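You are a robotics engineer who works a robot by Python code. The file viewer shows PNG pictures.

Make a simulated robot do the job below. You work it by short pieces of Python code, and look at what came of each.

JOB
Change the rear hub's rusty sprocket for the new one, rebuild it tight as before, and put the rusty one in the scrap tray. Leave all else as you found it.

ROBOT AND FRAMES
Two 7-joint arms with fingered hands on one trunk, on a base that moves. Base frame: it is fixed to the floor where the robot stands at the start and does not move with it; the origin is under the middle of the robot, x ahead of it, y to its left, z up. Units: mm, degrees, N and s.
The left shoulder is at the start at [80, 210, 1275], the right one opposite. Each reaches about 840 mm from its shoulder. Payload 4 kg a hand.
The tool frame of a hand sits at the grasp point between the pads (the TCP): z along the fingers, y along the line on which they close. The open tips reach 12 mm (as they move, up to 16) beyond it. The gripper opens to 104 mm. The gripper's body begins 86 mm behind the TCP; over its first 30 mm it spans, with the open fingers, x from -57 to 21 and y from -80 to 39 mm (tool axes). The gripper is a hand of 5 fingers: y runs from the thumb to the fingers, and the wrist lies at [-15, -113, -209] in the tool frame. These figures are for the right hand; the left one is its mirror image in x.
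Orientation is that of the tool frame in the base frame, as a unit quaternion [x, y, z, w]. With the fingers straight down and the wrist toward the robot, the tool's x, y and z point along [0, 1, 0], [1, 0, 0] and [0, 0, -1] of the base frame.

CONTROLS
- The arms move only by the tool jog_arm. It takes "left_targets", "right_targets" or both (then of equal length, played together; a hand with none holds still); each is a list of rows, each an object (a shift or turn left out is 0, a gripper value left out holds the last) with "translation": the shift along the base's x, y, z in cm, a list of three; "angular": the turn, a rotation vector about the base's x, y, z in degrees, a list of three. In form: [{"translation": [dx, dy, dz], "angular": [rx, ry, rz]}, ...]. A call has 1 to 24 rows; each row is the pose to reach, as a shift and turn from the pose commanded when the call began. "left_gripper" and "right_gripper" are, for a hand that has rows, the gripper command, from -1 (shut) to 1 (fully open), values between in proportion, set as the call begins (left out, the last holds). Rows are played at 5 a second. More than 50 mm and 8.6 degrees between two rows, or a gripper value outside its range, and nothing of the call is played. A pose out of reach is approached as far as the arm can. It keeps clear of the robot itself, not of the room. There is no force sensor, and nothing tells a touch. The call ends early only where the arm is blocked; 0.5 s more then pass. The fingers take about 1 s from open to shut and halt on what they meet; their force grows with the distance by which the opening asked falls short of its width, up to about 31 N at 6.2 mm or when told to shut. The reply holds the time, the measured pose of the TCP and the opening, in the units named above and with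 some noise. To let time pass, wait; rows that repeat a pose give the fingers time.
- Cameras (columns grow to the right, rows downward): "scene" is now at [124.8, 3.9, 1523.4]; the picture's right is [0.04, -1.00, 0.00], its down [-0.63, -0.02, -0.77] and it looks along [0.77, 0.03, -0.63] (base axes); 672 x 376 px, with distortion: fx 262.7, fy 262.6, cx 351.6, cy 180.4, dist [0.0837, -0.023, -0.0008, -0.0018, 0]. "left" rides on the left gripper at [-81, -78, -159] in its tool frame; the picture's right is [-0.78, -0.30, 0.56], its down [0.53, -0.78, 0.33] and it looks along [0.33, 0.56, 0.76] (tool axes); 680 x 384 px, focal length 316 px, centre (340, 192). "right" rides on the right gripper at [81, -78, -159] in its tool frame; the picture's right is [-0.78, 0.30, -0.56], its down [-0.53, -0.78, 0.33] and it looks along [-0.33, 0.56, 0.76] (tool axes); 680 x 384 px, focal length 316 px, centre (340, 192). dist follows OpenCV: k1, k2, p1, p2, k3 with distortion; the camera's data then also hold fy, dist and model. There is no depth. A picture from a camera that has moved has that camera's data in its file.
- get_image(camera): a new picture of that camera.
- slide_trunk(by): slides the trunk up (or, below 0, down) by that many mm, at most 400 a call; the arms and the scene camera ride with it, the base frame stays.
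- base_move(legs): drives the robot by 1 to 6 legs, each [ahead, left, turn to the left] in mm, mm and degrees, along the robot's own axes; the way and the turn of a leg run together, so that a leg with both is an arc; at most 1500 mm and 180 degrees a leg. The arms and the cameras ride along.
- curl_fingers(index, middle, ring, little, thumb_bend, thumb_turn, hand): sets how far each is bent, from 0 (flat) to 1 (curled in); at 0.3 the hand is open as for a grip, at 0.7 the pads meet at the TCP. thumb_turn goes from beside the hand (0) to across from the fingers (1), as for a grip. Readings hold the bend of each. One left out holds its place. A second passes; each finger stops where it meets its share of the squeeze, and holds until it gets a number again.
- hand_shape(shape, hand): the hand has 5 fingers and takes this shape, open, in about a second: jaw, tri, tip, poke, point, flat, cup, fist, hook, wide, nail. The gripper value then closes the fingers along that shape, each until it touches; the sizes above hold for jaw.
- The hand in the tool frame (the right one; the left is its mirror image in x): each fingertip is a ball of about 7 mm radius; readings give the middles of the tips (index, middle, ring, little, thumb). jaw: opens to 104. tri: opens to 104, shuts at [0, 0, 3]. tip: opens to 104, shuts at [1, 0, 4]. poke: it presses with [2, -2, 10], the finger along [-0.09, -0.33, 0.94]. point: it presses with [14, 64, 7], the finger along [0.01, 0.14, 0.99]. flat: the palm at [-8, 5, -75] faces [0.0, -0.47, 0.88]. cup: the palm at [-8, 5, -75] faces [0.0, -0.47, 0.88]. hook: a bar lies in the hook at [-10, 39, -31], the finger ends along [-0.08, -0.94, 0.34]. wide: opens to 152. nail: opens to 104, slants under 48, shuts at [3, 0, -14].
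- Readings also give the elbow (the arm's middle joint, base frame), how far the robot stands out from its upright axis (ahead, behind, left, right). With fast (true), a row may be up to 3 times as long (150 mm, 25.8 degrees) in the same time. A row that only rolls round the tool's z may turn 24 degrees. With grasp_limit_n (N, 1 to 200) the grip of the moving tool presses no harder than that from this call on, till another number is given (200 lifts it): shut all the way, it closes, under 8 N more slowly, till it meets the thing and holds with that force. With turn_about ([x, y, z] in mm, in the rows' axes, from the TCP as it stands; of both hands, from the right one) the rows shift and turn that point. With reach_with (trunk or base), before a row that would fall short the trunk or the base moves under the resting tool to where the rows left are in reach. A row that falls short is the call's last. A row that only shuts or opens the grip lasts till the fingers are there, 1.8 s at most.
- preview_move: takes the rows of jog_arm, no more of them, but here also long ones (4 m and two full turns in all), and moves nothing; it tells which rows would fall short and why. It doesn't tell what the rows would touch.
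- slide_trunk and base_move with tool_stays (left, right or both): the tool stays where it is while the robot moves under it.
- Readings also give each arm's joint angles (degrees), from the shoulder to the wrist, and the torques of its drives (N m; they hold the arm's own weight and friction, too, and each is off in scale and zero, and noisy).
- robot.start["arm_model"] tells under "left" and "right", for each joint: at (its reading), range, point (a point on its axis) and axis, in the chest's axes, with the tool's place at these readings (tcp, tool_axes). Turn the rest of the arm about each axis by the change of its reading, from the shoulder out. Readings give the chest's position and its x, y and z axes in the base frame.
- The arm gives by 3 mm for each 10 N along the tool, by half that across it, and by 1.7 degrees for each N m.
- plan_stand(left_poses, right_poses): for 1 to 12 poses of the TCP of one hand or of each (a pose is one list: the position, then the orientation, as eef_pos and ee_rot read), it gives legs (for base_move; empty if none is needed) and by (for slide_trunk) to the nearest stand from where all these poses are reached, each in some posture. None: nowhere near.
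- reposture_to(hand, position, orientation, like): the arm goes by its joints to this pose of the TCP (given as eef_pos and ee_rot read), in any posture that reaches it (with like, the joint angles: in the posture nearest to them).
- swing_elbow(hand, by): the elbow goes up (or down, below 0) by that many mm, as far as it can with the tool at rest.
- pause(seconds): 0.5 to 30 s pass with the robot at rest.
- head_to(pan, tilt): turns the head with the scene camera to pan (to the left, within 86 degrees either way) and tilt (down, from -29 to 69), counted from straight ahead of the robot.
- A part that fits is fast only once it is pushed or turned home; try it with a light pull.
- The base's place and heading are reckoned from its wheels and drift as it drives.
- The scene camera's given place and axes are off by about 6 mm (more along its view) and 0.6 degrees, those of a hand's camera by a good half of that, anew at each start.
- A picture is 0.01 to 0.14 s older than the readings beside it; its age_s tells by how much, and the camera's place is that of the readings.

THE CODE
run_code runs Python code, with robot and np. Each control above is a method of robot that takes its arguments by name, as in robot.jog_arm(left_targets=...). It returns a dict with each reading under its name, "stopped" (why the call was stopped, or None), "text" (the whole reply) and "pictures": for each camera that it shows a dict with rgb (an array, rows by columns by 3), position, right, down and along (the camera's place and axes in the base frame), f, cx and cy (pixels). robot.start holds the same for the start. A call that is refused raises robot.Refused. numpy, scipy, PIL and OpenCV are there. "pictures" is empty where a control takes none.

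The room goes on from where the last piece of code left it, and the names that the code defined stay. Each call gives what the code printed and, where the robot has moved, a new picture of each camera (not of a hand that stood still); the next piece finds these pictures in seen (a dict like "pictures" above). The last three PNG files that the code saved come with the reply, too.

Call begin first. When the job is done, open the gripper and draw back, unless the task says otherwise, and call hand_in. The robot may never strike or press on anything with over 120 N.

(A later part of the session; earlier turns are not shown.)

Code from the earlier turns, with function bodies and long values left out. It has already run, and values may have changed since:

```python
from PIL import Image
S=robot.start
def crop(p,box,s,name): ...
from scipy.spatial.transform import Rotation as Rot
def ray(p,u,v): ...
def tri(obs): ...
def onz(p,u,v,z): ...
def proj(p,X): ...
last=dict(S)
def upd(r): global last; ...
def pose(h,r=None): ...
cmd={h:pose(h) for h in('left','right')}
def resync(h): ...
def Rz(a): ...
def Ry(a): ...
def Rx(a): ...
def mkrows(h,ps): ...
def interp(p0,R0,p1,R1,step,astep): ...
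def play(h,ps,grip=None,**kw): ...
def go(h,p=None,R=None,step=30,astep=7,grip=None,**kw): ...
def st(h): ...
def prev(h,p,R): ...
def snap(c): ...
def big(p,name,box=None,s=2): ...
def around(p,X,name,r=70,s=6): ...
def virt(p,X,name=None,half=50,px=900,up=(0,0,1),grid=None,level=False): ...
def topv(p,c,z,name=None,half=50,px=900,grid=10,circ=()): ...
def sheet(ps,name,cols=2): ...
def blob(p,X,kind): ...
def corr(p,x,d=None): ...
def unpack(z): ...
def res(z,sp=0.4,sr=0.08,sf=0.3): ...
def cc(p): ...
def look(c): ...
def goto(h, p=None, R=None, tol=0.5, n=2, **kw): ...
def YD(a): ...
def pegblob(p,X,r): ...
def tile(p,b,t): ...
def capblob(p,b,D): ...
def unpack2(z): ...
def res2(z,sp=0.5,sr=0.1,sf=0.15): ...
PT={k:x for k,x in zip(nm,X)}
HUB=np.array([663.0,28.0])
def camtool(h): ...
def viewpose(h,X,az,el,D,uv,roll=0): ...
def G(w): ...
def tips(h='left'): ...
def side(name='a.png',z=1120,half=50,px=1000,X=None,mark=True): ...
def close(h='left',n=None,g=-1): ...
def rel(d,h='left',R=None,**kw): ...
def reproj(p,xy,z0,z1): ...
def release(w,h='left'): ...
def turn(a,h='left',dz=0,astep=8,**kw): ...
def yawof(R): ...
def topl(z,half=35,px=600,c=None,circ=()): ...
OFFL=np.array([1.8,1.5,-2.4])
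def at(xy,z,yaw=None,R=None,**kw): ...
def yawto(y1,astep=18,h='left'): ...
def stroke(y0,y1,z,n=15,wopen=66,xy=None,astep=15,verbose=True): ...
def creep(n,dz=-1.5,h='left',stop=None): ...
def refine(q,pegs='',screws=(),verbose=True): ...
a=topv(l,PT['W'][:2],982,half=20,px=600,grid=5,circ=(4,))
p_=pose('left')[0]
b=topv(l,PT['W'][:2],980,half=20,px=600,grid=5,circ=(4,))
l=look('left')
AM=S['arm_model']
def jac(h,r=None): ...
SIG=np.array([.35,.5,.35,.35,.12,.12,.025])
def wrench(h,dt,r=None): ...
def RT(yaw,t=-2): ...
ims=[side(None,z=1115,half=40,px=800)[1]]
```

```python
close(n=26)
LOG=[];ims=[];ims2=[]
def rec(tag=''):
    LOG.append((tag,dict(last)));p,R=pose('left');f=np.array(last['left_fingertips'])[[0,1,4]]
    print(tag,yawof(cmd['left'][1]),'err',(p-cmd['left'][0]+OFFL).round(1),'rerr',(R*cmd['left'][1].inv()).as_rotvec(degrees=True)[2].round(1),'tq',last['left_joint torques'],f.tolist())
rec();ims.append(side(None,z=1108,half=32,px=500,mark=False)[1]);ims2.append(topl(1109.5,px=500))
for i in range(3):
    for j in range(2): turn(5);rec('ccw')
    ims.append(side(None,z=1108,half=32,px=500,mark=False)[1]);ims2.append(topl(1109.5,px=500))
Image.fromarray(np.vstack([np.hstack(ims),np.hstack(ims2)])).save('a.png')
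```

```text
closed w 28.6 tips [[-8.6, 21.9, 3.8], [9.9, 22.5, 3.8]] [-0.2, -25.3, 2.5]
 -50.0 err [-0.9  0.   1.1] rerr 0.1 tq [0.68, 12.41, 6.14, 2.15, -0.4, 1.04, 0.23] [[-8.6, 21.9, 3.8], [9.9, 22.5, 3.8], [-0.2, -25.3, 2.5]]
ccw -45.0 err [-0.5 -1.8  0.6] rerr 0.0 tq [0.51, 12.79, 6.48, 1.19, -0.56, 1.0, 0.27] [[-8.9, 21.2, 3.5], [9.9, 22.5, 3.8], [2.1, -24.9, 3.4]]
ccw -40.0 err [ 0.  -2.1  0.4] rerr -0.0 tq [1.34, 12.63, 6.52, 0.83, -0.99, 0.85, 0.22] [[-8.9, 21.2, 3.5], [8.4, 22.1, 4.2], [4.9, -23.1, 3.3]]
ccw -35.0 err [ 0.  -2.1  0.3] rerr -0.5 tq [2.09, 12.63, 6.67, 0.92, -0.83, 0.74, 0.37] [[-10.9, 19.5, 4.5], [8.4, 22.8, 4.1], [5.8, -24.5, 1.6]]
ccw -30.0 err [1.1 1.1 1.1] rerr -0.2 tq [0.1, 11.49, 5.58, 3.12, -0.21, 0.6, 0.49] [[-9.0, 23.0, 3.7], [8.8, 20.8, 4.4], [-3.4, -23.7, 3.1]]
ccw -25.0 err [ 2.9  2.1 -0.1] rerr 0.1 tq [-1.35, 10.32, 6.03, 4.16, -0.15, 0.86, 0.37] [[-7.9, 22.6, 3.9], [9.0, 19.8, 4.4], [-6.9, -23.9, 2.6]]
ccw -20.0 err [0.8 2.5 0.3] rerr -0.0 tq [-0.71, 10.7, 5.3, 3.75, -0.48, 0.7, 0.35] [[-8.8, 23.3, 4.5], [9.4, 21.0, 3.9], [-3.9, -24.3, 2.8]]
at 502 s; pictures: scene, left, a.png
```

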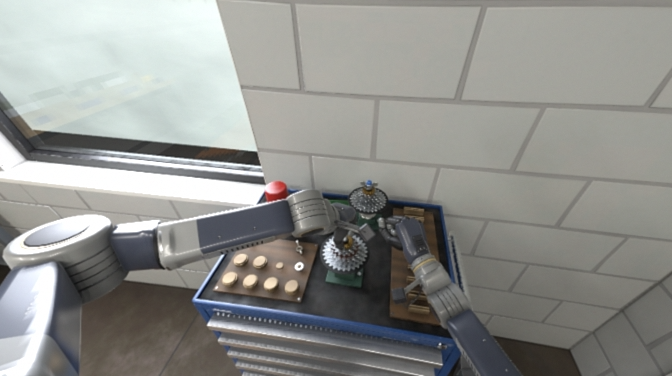

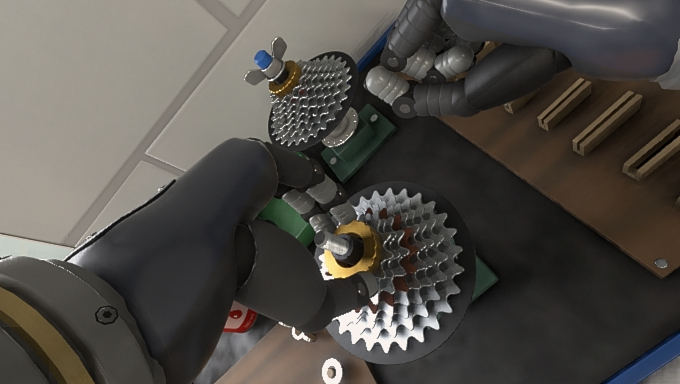

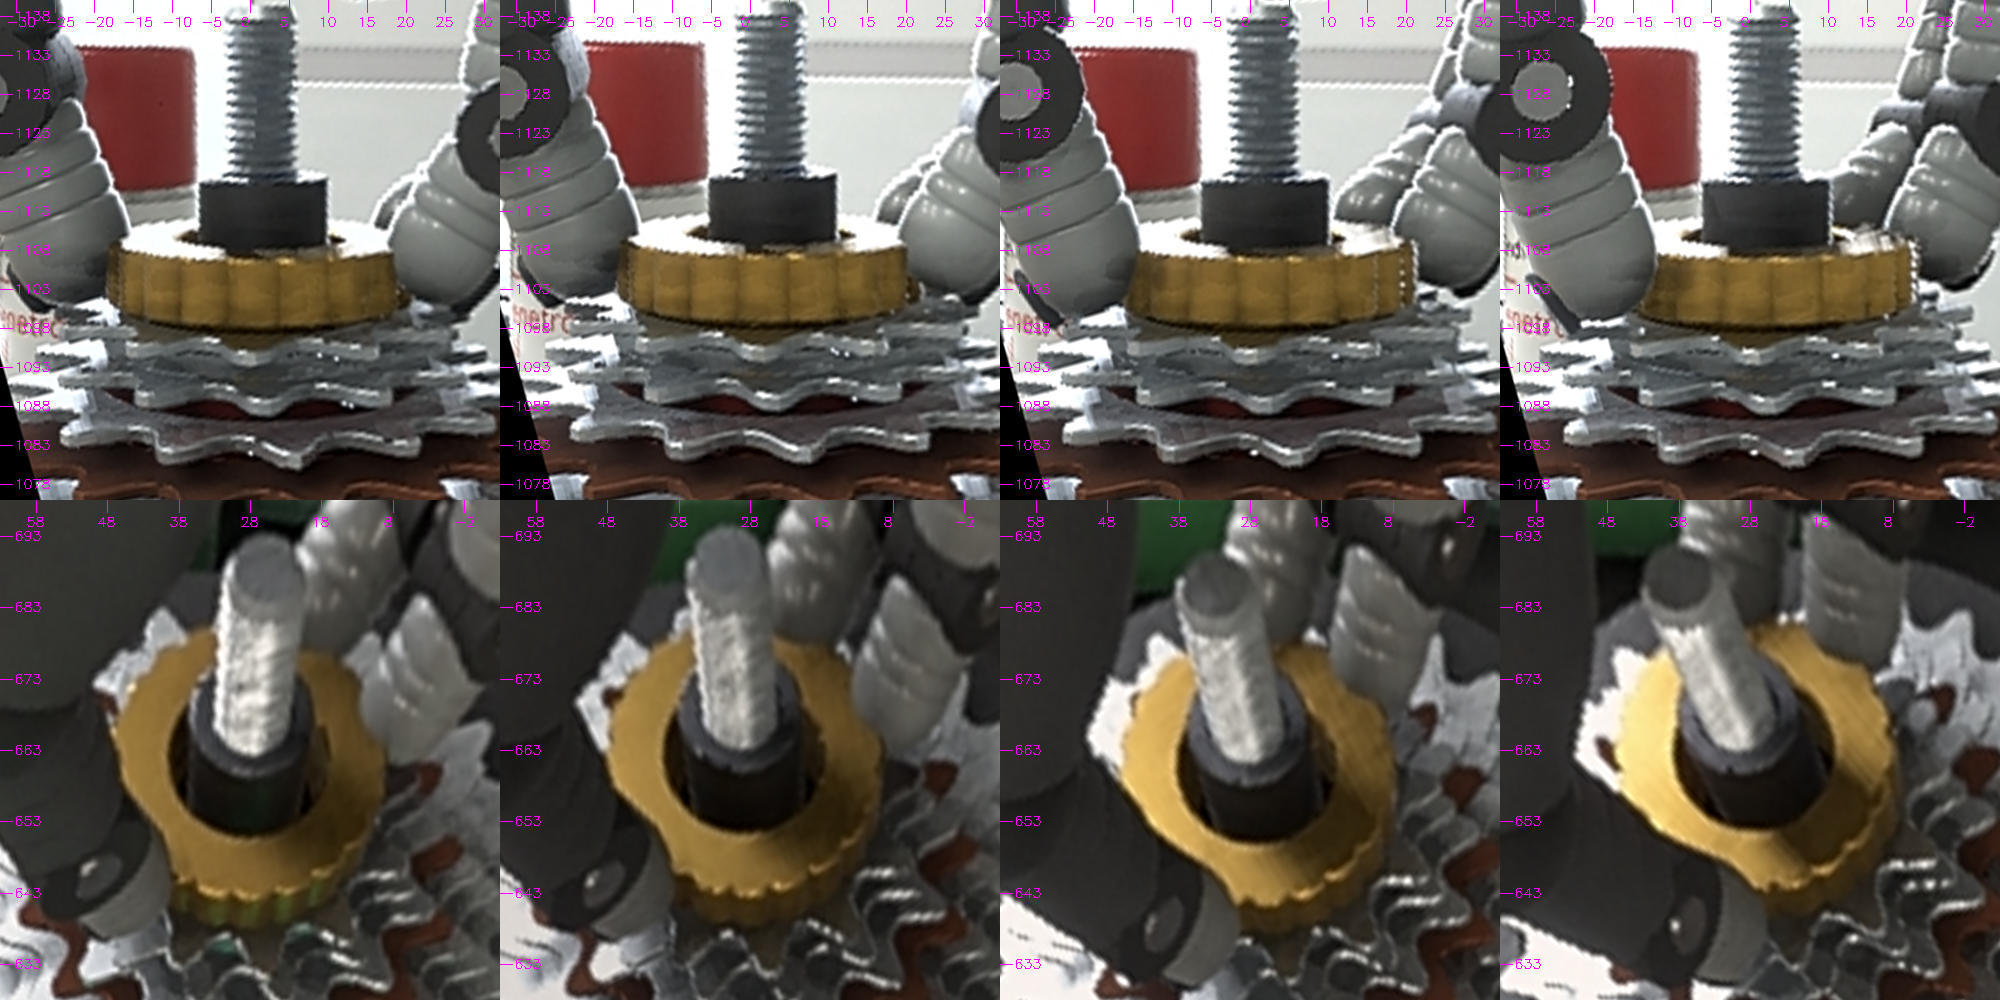

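```python
ims=[];ims2=[]
for i in range(4):
    for j in range(3): turn(7,dz=0.05);rec('ccw')
    ims.append(side(None,z=1108,half=32,px=450,mark=False)[1]);ims2.append(topl(1109.5,px=450))
Image.fromarray(np.vstack([np.hstack(ims),np.hstack(ims2)])).save('a.png')
```

```text
ccw -13.0 err [0.6 1.8 1.4] rerr -0.1 tq [-0.51, 10.71, 5.88, 3.36, -0.54, 0.45, 0.31] [[-9.4, 21.8, 3.7], [9.7, 22.7, 4.0], [-1.1, -24.5, 2.7]]
ccw -6.0 err [0.5 1.5 1.3] rerr -0.2 tq [-0.34, 10.97, 5.76, 2.46, -0.68, 0.2, 0.3] [[-9.4, 21.8, 3.7], [9.7, 22.7, 4.0], [0.5, -24.2, 2.7]]
ccw 1.0 err [0.4 1.3 1.4] rerr -0.2 tq [-0.46, 11.03, 5.37, 2.85, -0.71, 0.2, 0.33] [[-9.4, 21.8, 3.7], [9.7, 22.7, 4.0], [0.5, -24.2, 2.7]]
ccw 8.0 err [ 0.  -0.6 -0.2] rerr 0.2 tq [-0.85, 11.94, 5.24, 2.8, -0.56, 0.02, 0.32] [[-9.4, 21.8, 3.7], [9.7, 22.7, 4.0], [0.5, -24.2, 2.7]]
ccw 15.0 err [ 0.  -0.6 -0.1] rerr 0.0 tq [-0.73, 11.6, 4.79, 3.32, -0.54, -0.01, 0.3] [[-9.4, 21.8, 3.7], [8.3, 21.8, 3.4], [0.5, -24.2, 2.7]]
ccw 22.0 err [-0.1 -0.5 -0.2] rerr 0.0 tq [-0.29, 11.63, 4.79, 2.55, -0.67, -0.24, 0.3] [[-9.4, 21.8, 3.7], [8.3, 21.8, 3.4], [0.5, -24.2, 2.7]]
ccw 29.0 err [-0.2 -0.4 -0.2] rerr -0.1 tq [0.08, 12.05, 4.49, 2.54, -0.55, -0.69, 0.25] [[-9.4, 21.8, 3.7], [8.3, 21.8, 3.4], [0.5, -24.2, 2.7]]
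ccw 36.0 err [-0.3 -0.5 -0.4] rerr -0.2 tq [0.27, 11.05, 4.32, 2.34, -0.47, -0.66, 0.26] [[-9.4, 21.8, 3.7], [8.3, 21.8, 3.4], [0.5, -24.2, 2.7]]
ccw 43.0 err [-0.4 -0.6 -0.4] rerr 0.2 tq [0.05, 11.82, 3.78, 2.88, -0.26, -0.56, 0.22] [[-9.4, 21.8, 3.7], [8.3, 21.8, 3.4], [0.5, -24.2, 2.7]]
ccw 50.0 err [-0.5 -0.6 -0.5] rerr -0.1 tq [0.18, 11.8, 3.54, 2.43, -0.27, -0.63, 0.21] [[-9.4, 21.8, 3.7], [8.3, 21.8, 3.4], [0.5, -24.2, 2.7]]
ccw 57.0 err [-0.5 -0.6 -0.5] rerr -0.1 tq [-0.83, 11.52, 3.7, 2.64, -0.27, -0.83, 0.21] [[-9.4, 21.8, 3.7], [8.3, 21.8, 3.4], [0.5, -24.2, 2.7]]
ccw 64.0 err [-1.5  0.9  1.5] rerr -0.1 tq [-0.08, 12.55, 3.16, 2.23, -0.11, -0.87, 0.18] [[-9.4, 21.8, 3.7], [8.3, 21.8, 3.4], [0.5, -24.2, 2.7]]
at 509 s; pictures: scene, left, a.png
```

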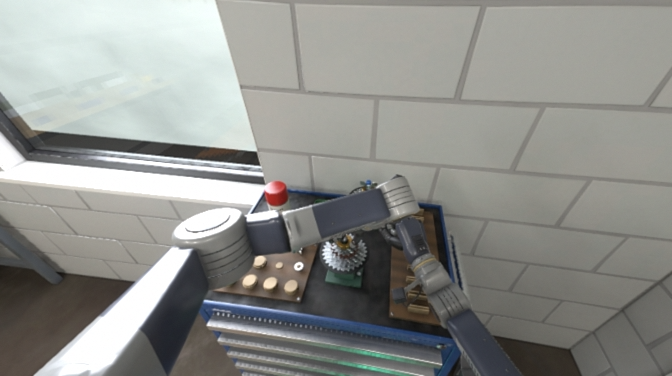

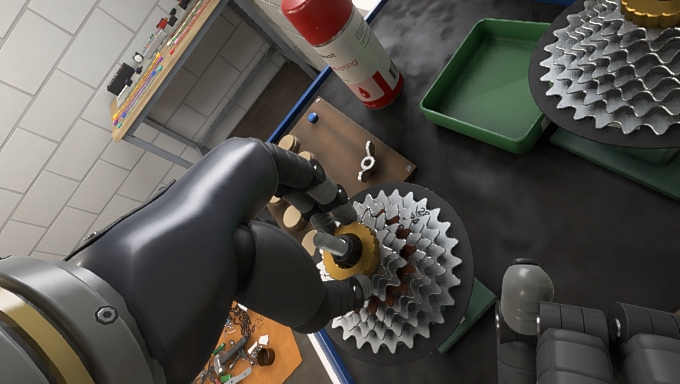

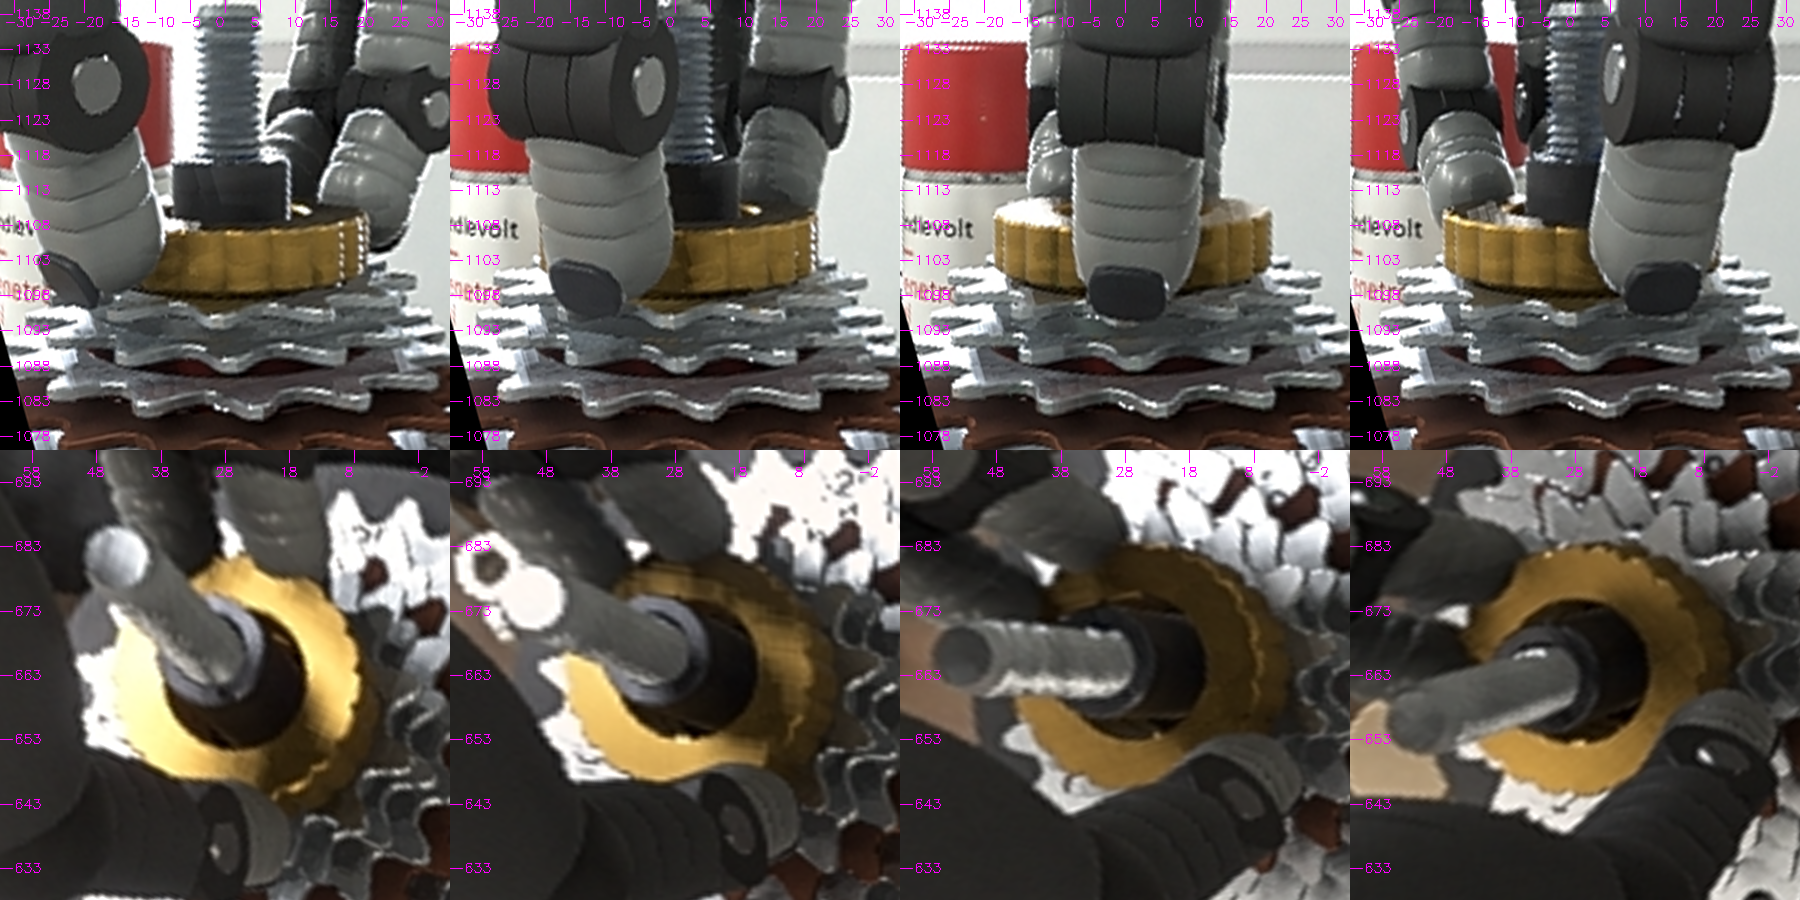

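```python
def yawto(y1,astep=18,t=0,dz=0,fast=None):
    y0=yawof(cmd['left'][1]);n=max(1,int(np.ceil(abs(y1-y0)/astep)))
    kw={'fast':True} if (t and astep>8.5) or (dz and astep>8.5) else {}
    return play('left',[(cmd['left'][0]+[0,0,dz*i/n],RT(y0+(y1-y0)*i/n,t)) for i in range(1,n+1)],**kw)
def stroke(y0,y1,z,n=15,wopen=56,t=-2,dz=0,astep=8.4,xy=None):
    xy=HUB if xy is None else xy
    yawto(y0,8.4 if t else 20,t);at(xy,z,step=5)
    play('left',[cmd['left']],-1,grasp_limit_n=n);w0=last['left_width']
    yawto(y1,astep,t,dz);f=last['left_fingertips'];e=(pose('left')[0]-cmd['left'][0]+OFFL).round(1)
    print('w',w0,last['left_width'],'err',e,'tips',f[0],f[1],f[4],'tq',last['left_joint torques'])
    if wopen: play('left',[cmd['left']],G(wopen))
release(56)
z=1113
for i in range(4):
    stroke(-115,65,z,n=12,dz=0.5);z+=0.5
yawto(-50,8.4,-2)
side('a.png',z=1112,half=35,px=800);
```

```text
w 32.9 31.2 err [-0.1  0.   0.1] tips [-8.6, 22.6, 3.5] [9.2, 22.9, 3.8] [0.4, -24.2, 2.3] tq [-1.04, 13.43, 3.64, 2.83, -0.1, -1.02, 0.13]
w 33.0 32.0 err [ 0.  -1.3 -0.1] tips [-8.4, 21.4, 4.3] [9.2, 23.4, 4.4] [-0.4, -25.0, 2.3] tq [-0.02, 12.23, 3.48, 2.01, -0.23, -1.0, 0.23]
w 30.8 30.4 err [0.5 0.8 1.2] tips [-9.9, 21.2, 3.5] [8.9, 21.7, 4.5] [-1.4, -25.5, 3.4] tq [-0.73, 12.27, 3.58, 1.97, -0.05, -0.79, 0.14]
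w 32.1 32.0 err [-0.4  0.3 -0.7] tips [-10.6, 21.6, 4.8] [8.5, 23.1, 3.6] [-0.9, -25.6, 2.9] tq [-0.04, 14.01, 3.92, 1.56, -0.3, -0.94, 0.24]
at 568 s; pictures: scene, left, a.png
```

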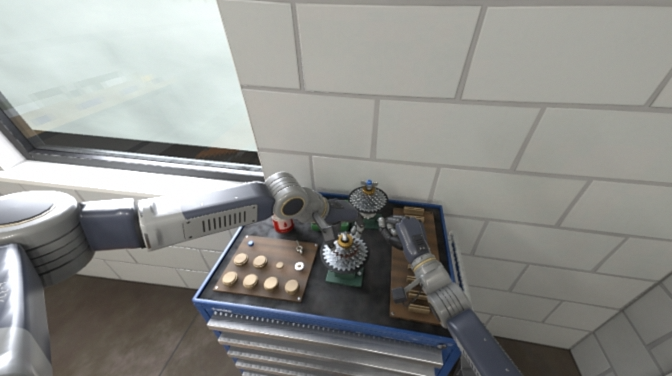

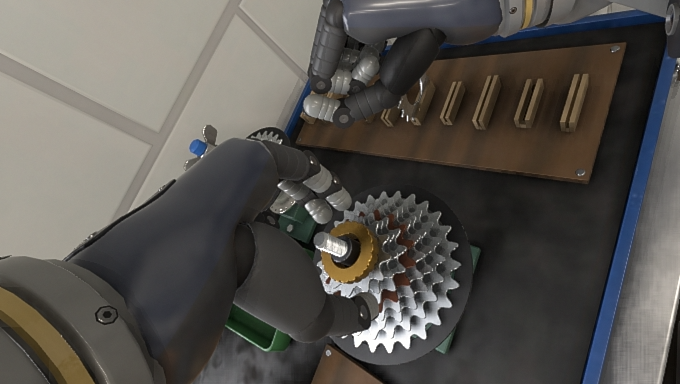

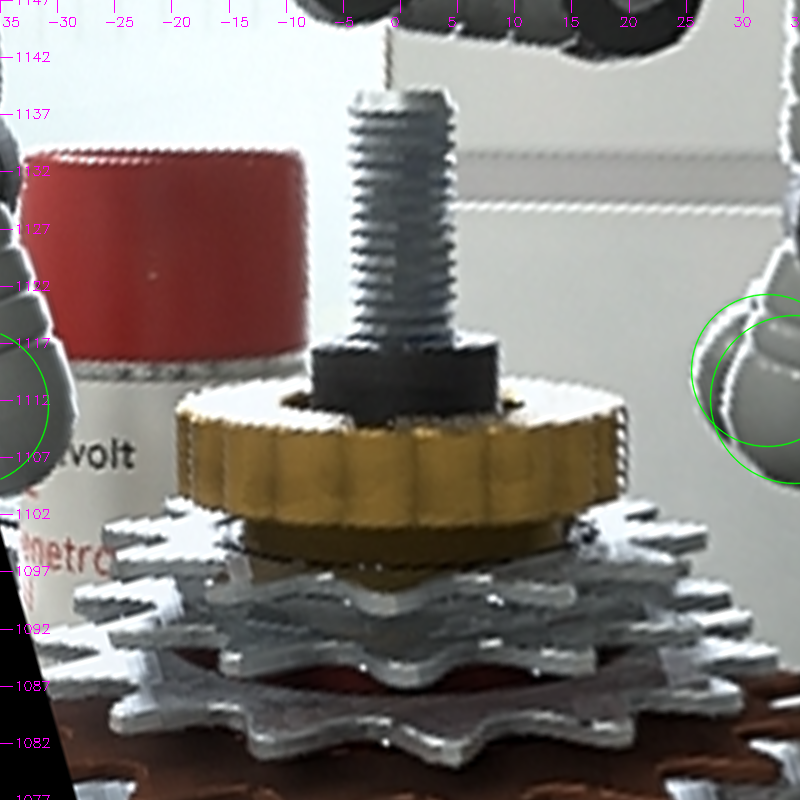

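```python
for i in range(2):
    stroke(-115,65,z-0.5,n=12,dz=0.5);z+=0.5
yawto(-50,8.4,-2);at(HUB,z-0.7);close(n=12)
ims=[side(None,z=1112,half=35,px=600)[1]];rec()
for i in range(2):
    rel([0,0,1.7]);rec();ims.append(side(None,z=1112,half=35,px=600)[1])
Image.fromarray(np.hstack(ims)).save('a.png')
```

```text
w 33.2 32.6 err [-0.2 -0.4 -0.9] tips [-9.9, 21.5, 3.6] [7.5, 23.8, 3.9] [-1.0, -25.4, 2.0] tq [-0.39, 13.38, 4.04, 0.92, -0.35, -0.83, 0.25]
w 30.6 32.5 err [ 0.1 -0.2 -0.5] tips [-9.0, 22.6, 4.3] [8.5, 22.0, 4.8] [0.1, -24.7, 2.9] tq [0.48, 12.94, 3.26, 0.43, -0.51, -0.63, 0.18]
closed w 32.6 tips [[-8.1, 21.8, 4.1], [7.3, 23.0, 4.0]] [-0.1, -24.7, 3.1]
 -50.0 err [ 0.8 -1.5 -0.8] rerr 0.0 tq [0.29, 12.3, 5.49, 0.62, -0.21, 0.73, 0.25] [[-8.1, 21.8, 4.1], [7.3, 23.0, 4.0], [-0.1, -24.7, 3.1]]
 -50.0 err [ 1.  -1.3 -2.2] rerr 0.0 tq [1.39, 12.82, 6.28, -0.18, -0.32, 0.76, 0.2] [[-8.1, 21.8, 4.1], [7.3, 23.0, 4.0], [-1.1, -25.2, 3.5]]
 -50.0 err [ 0.2  0.2 -2.5] rerr 0.1 tq [0.31, 14.9, 7.56, 0.2, -0.12, 1.19, 0.27] [[-9.0, 23.3, 4.4], [7.3, 23.0, 4.0], [-1.1, -25.2, 3.5]]
at 600 s; pictures: scene, left, a.png
```

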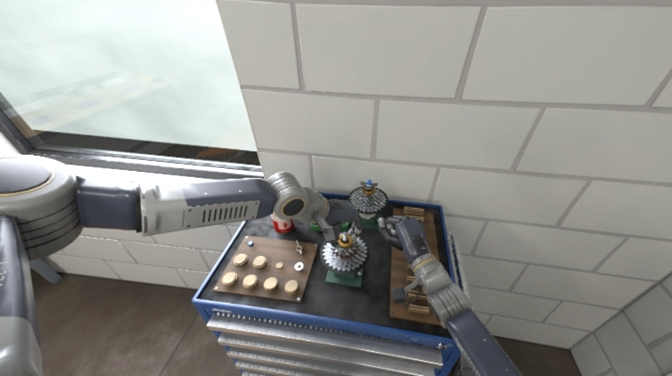

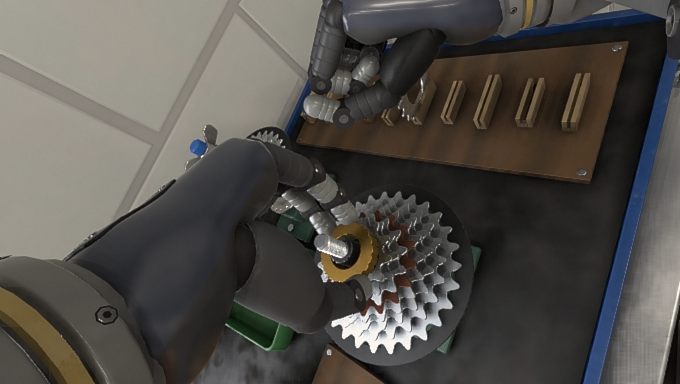

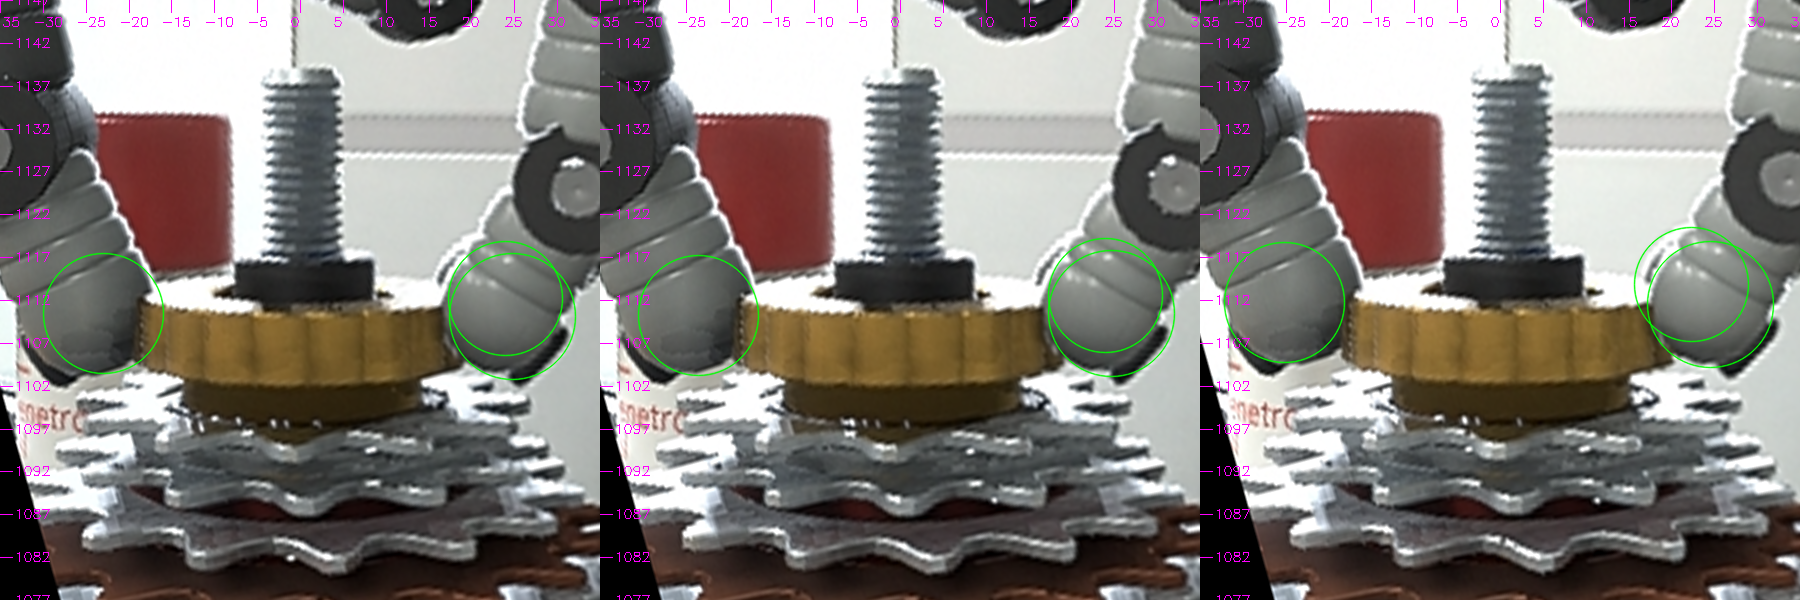

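```python
rel([0,0,-3]);yawto(65,8.4,-2,0.4);release(56)
z=1115.5
for i in range(2):
    stroke(-115,65,z,n=12,dz=0.5);z+=0.5
yawto(-50,8.4,-2);at(HUB,z-0.5);close(n=12)
ims=[side(None,z=1112,half=35,px=600)[1]];rec()
for i in range(2):
    rel([0,0,1.7]);rec();ims.append(side(None,z=1112,half=35,px=600)[1])
Image.fromarray(np.hstack(ims)).save('a.png')
```

```text
w 31.4 30.3 err [ 0.8  0.1 -1.4] tips [-8.9, 21.4, 4.0] [8.7, 21.8, 4.3] [-1.5, -25.5, 2.9] tq [0.26, 12.72, 3.25, 0.95, -0.29, -0.4, 0.18]
w 31.1 31.9 err [ 0.2  0.  -0.3] tips [-9.8, 22.6, 3.5] [9.2, 21.9, 4.0] [-0.5, -25.0, 2.0] tq [-0.33, 13.66, 3.43, 0.25, -0.25, -1.09, 0.16]
closed w 32.4 tips [[-9.0, 23.3, 4.0], [7.8, 23.3, 4.0]] [-0.2, -25.4, 2.3]
 -50.0 err [ 0.1  0.8 -1.5] rerr -0.1 tq [0.69, 12.2, 4.55, 0.76, -0.3, 0.61, 0.23] [[-9.0, 23.3, 4.0], [7.8, 23.3, 4.0], [-0.2, -25.4, 2.3]]
 -50.0 err [-0.8  0.6 -0.5] rerr -0.1 tq [1.22, 12.92, 5.04, 0.51, -0.31, 0.52, 0.21] [[-8.5, 23.1, 5.5], [8.9, 22.6, 4.4], [-0.2, -25.4, 2.3]]
 -50.0 err [-0.1 -0.3 -1.8] rerr -0.2 tq [-0.11, 11.85, 5.22, -0.31, -0.25, 0.91, 0.3] [[-9.2, 22.6, 4.1], [8.8, 23.0, 3.3], [0.2, -23.9, 2.0]]
at 643 s; pictures: scene, a.png
```

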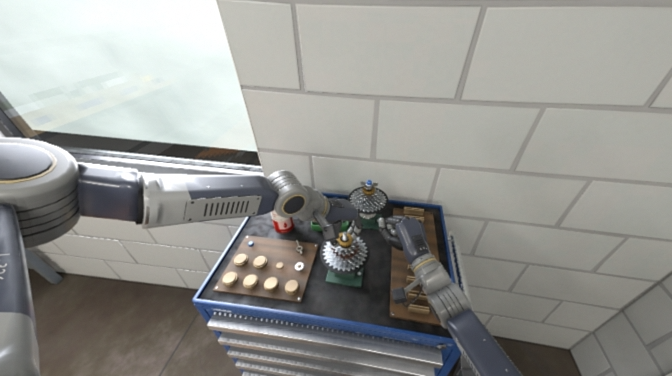

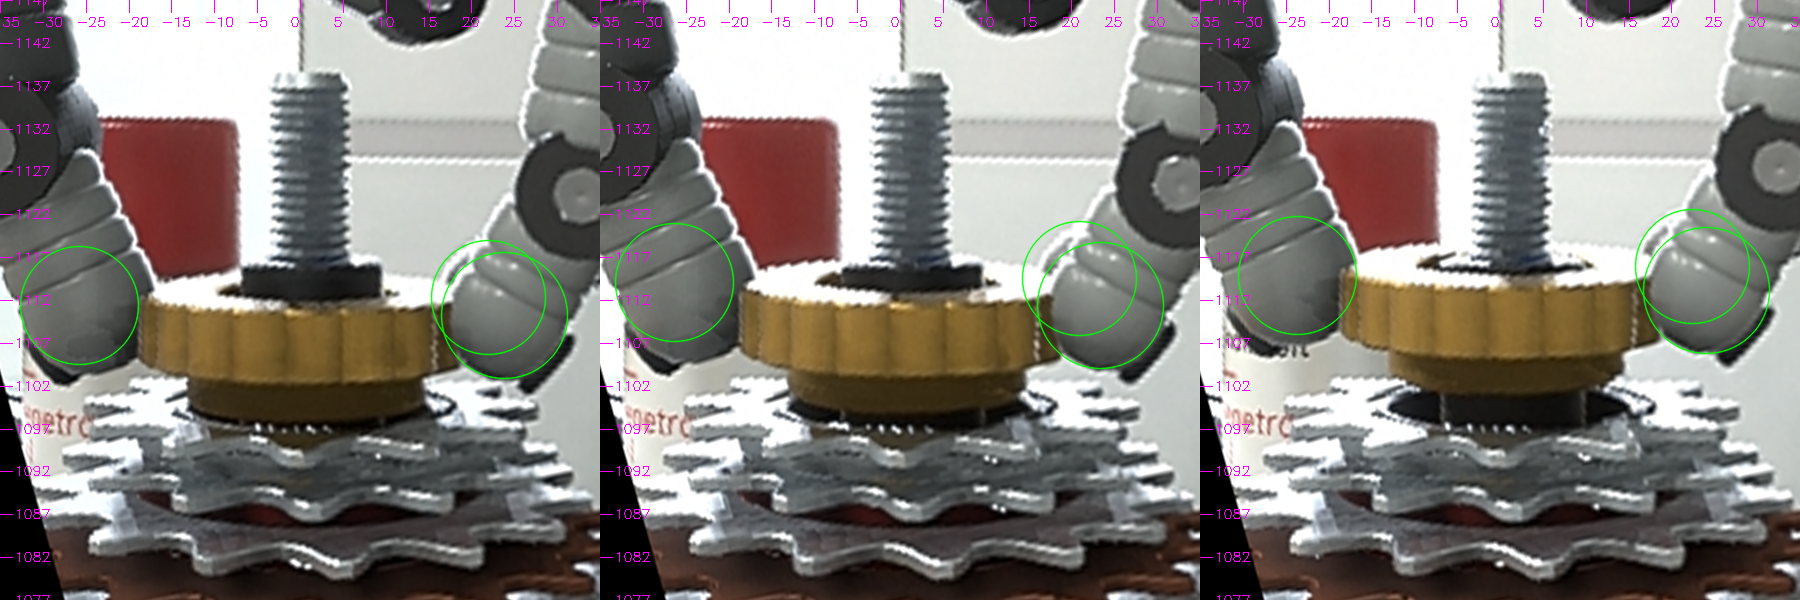

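```python
rel([0,0,46],step=3);st('left')
b=side(None,z=1135,half=45,px=700)[1]
l=look('left');p_=pose('left')[0];a=topv(l,p_[:2],p_[2]-1.5,half=35,px=700,grid=10,circ=(11,20))
Image.fromarray(np.hstack([a,b])).save('a.png');print(last['left_fingertips'])
rel([0,0,20]);at([672,100],1185,step=20)
l=look('left');topv(l,HUB,1101,'b.png',half=42,px=840,grid=10,circ=(17.5,26.7))
at([677,215],1185,step=20);at(PT['M'],1060,step=20);at(PT['M'],1010,step=12);st('left')
l=look('left');l2,d=refine(l,'FE',('s2','s3'));p_=pose('left')[0]
a=topv(l,PT['M'][:2],969.9,half=30,px=600,grid=5,circ=(9.9,));b=topv(l,PT['M'][:2],p_[2]-1.5,half=30,px=600,grid=5,circ=(11,20))
Image.fromarray(np.hstack([a,b])).save('c.png')
```

```text
left t 646.7 pos [ 663.    27.7 1162.8] err [-1.8 -1.8 -0.2] rot err [ 0.   0.  -0.2] w 33.3 q [28.2, 102.5, -110.7, 85.1, 102.8, -32.1, 3.3]
[[-9.2, 21.5, 3.9], [8.8, 23.0, 3.3], [25.1, -4.0, -65.7], [37.0, -5.5, -70.3], [1.8, -25.9, 2.7]]
left t 653.7 pos [ 677.3  218.2 1009.2] err [-1.9 -2.3  1.6] rot err [-0.1  0.2 -0.2] w 31.9 q [50.6, 74.3, -107.8, 68.8, 110.6, -36.3, -46.9]
refine ['F', 'E', 's2', 's3'] [-1.47  0.16  0.08 -0.04 -0.03 -0.01] rms 0.74
at 654 s; pictures: scene, left, a.png, b.png, c.png
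```

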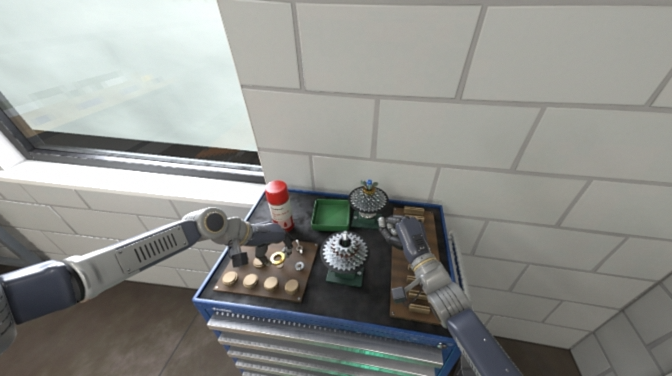

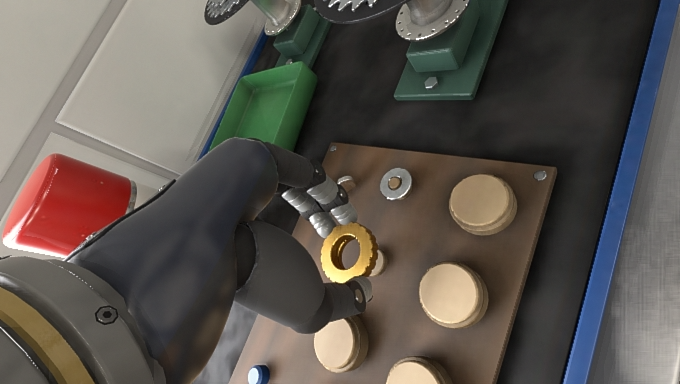

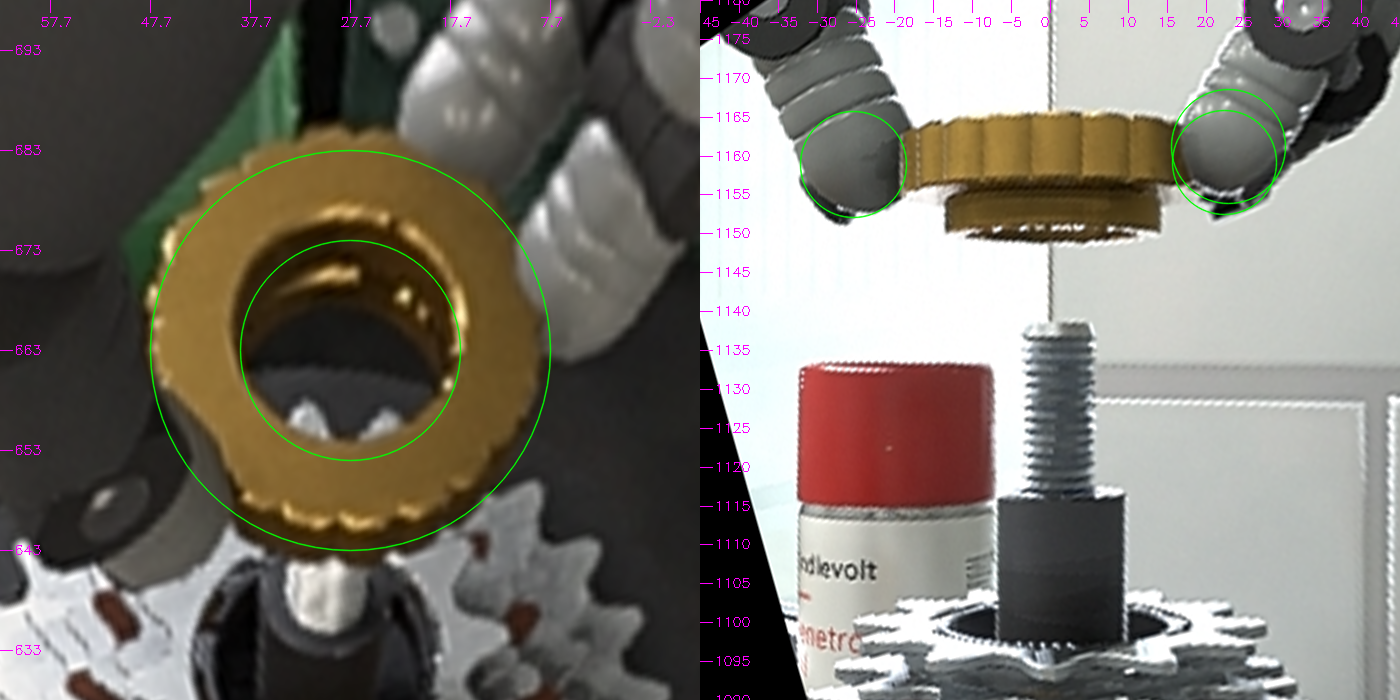

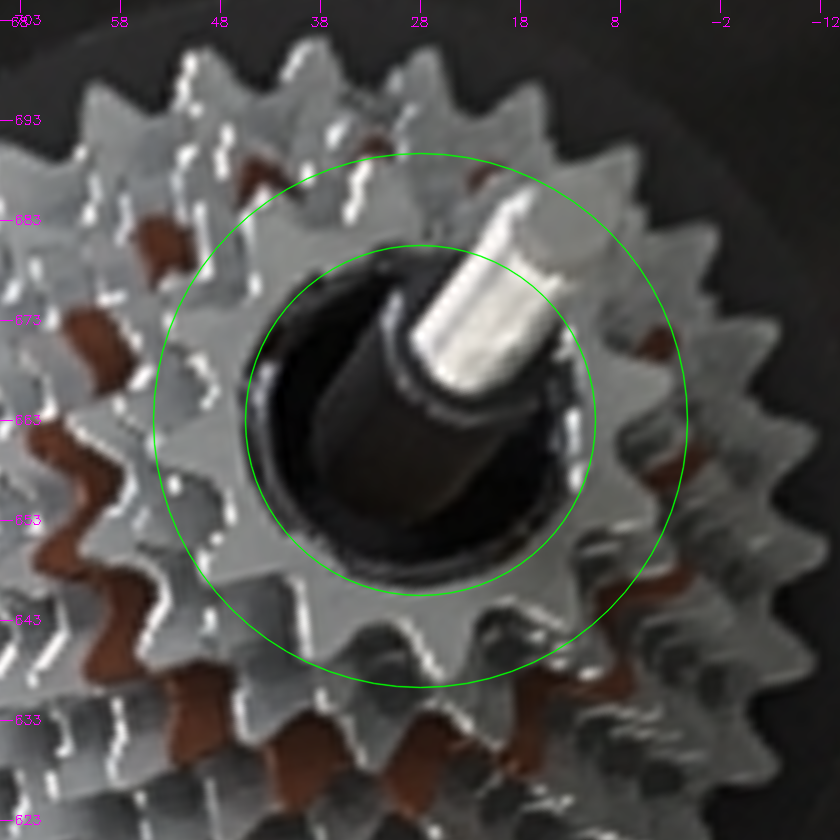

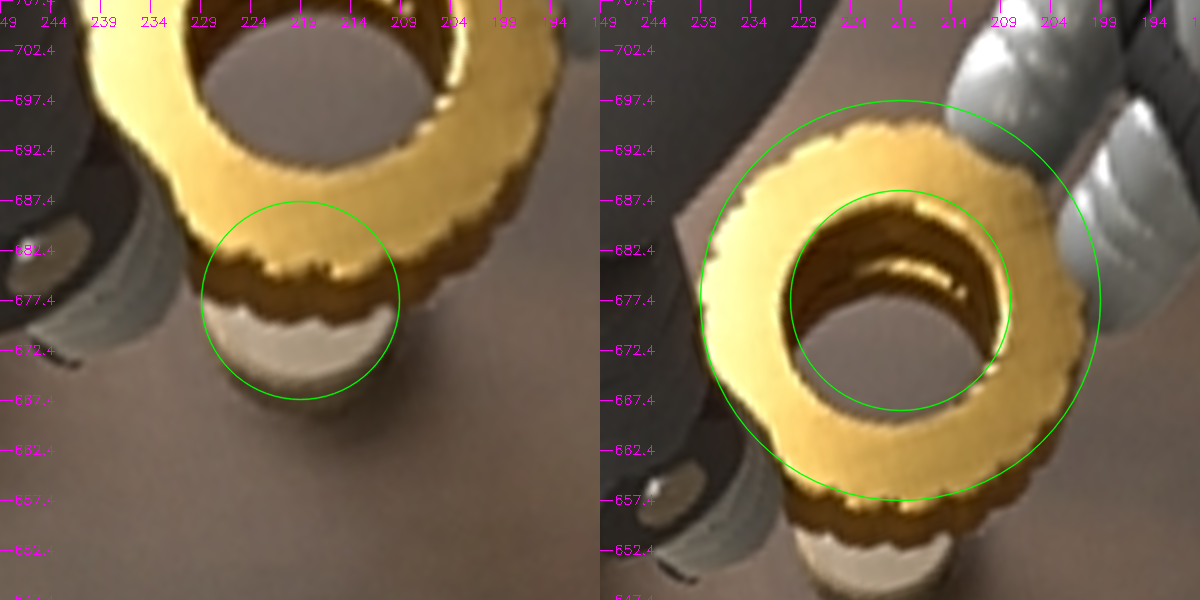

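```python
rel([1.9,-0.4,-21],step=6);st('left')
l=look('left');a=topv(l,PT['M'][:2],969.9,half=30,px=600,grid=5,circ=(9.9,))
creep(6)
l=look('left');p_=pose('left')[0];b=topv(l,PT['M'][:2],p_[2]-2.2,half=30,px=600,grid=5,circ=(11,20))
Image.fromarray(np.hstack([a,b])).save('c.png')
```

```text
left t 654.9 pos [678.4 219.5 987.7] err [-2.7 -0.6  1.1] rot err [-0.1  0.2 -0.2] w 31.9 q [49.6, 70.9, -107.3, 65.6, 110.0, -35.9, -49.6]
z 986.8 cmd 987.5 err [-0.6 -1.6 -0.7] tq [0.13, 12.35, 5.26, 2.26, 0.16, 0.65] w 30.1
z 985.5 cmd 986.0 err [ 0.3  0.8 -0.5] tq [-0.14, 11.41, 5.2, 2.01, 0.03, 0.56] w 30.1
z 983.5 cmd 984.5 err [-0.8 -0.8 -1. ] tq [0.29, 12.07, 5.04, 2.36, 0.09, 0.85] w 30.1
z 982.4 cmd 983.0 err [ 0.3 -0.7 -0.6] tq [0.16, 12.59, 5.18, 2.46, 0.04, 0.98] w 30.8
z 981.9 cmd 981.5 err [ 0.3 -0.9  0.4] tq [-0.06, 12.14, 4.67, 1.59, -0.13, 0.96] w 31.0
z 981.9 cmd 980.0 err [-0.7 -0.8  1.9] tq [0.99, 10.9, 3.99, 1.27, -0.4, 0.61] w 31.4
at 658 s; pictures: scene, left, c.png
```

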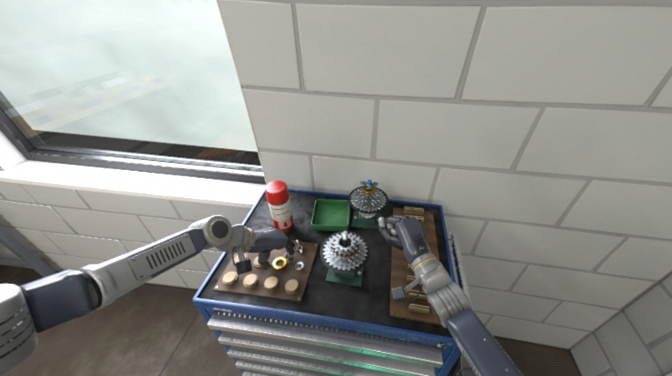

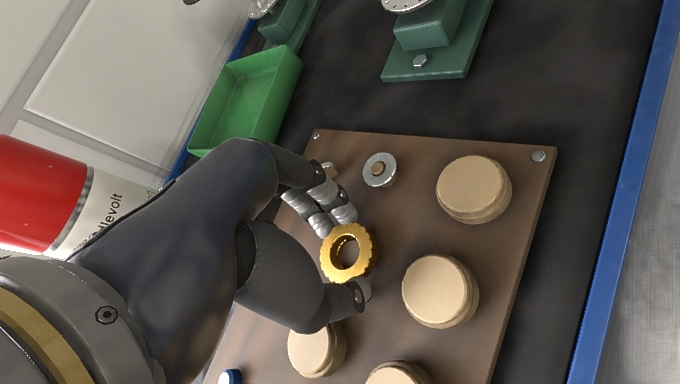

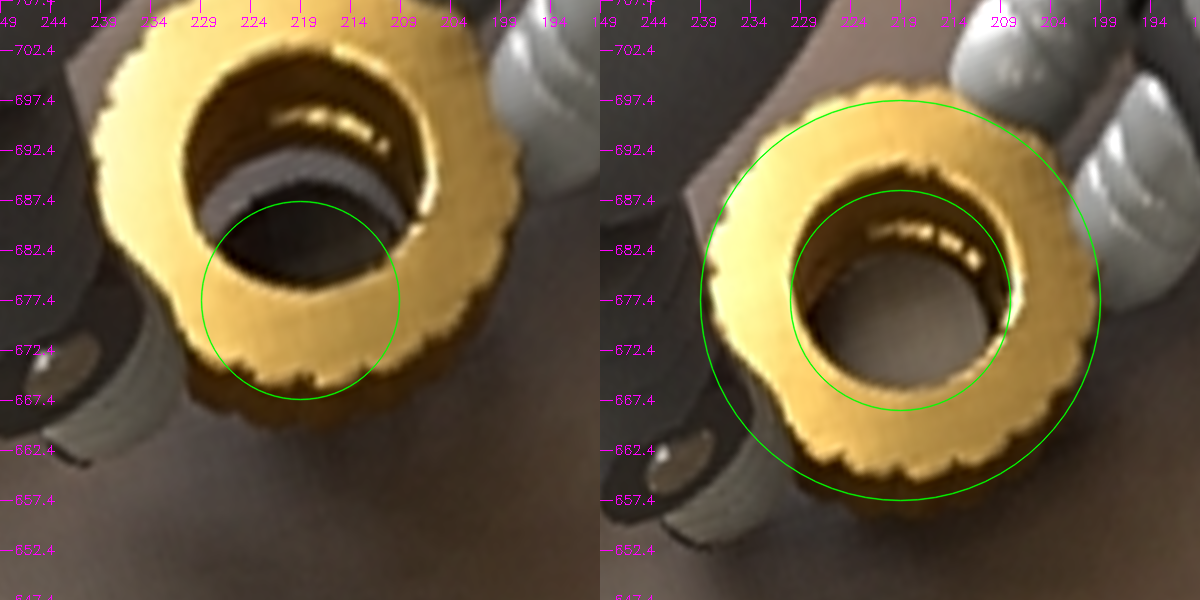

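```python
rel([0,0,1]);release(50);rel([0,0,30],step=8)
l=look('left');l2,d=refine(l,'FE',('s2','s3'));topv(l2,PT['M'][:2],977.5,'a.png',half=30,px=500,grid=5,circ=(11,20))
at([677,215],1185)
def overhub(zc=1280,yaw=35,c=None,tilt=0):
    # left camera nearly above the hub
    c=HUB if c is None else np.array(c[:2])
    R=YD(yaw)*Rx(tilt);t,M=camtool('left')
    ax=R.apply(M[:,2]);o=np.array([*c,zc])-np.r_[ax[:2]/np.linalg.norm(ax[:2])*15,0]
    return o-R.apply(t),R
p,R=overhub(1290,0);print(p,prev('left',p,R)[:300])
```

```text
refine ['F', 'E', 's2', 's3'] [-1.2  -0.59  0.08 -0.08 -0.06  0.04] rms 0.8
[ 728.13  101.29 1131.  ] every row is in reach
left fingertips at the last pose, as now bent (base frame): [[758.0, 92.0, 1129.0], [758.0, 109.0, 1129.0], [719.0, 125.0, 1189.0], [717.0, 136.0, 1195.0], [693.0, 100.0, 1130.0]]
at 663 s; pictures: scene, left, a.png
```

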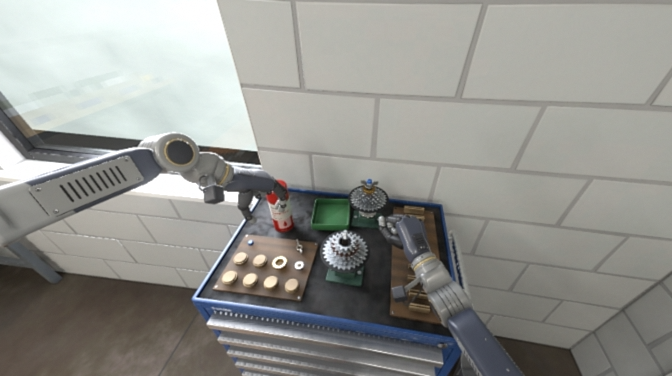

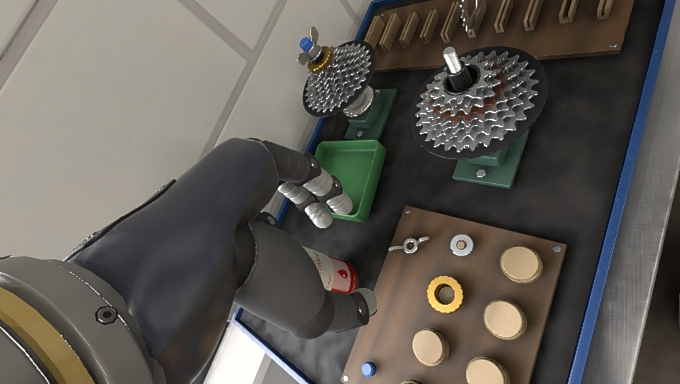

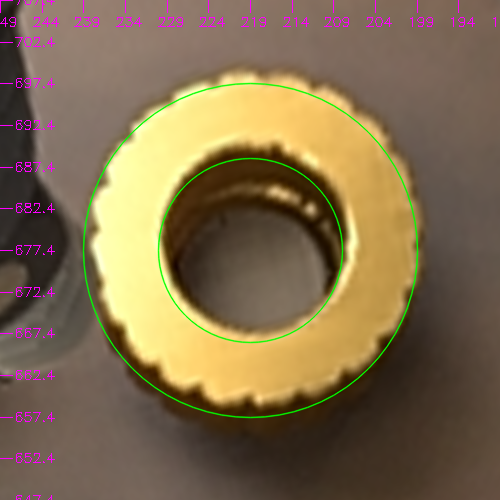

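```python
p,R=overhub(1262,0)
at(p,1185,R=R);at(p,p[2],step=15);st('left')
l=look('left');T0=l;print(l['position']);topv(l,HUB,1101,'a.png',half=42,px=1008,grid=10,circ=(26.7,));
```

```text
left t 667.8 pos [ 728.3  100.6 1103.3] err [-1.6 -2.2  2.7] rot err [-0.2 -0.1  0.2] w 49.9 q [22.1, 97.0, -117.5, 77.8, 63.9, -46.9, 74.2]
[ 647.71   17.28 1262.83]
at 668 s; pictures: scene, left, a.png
```

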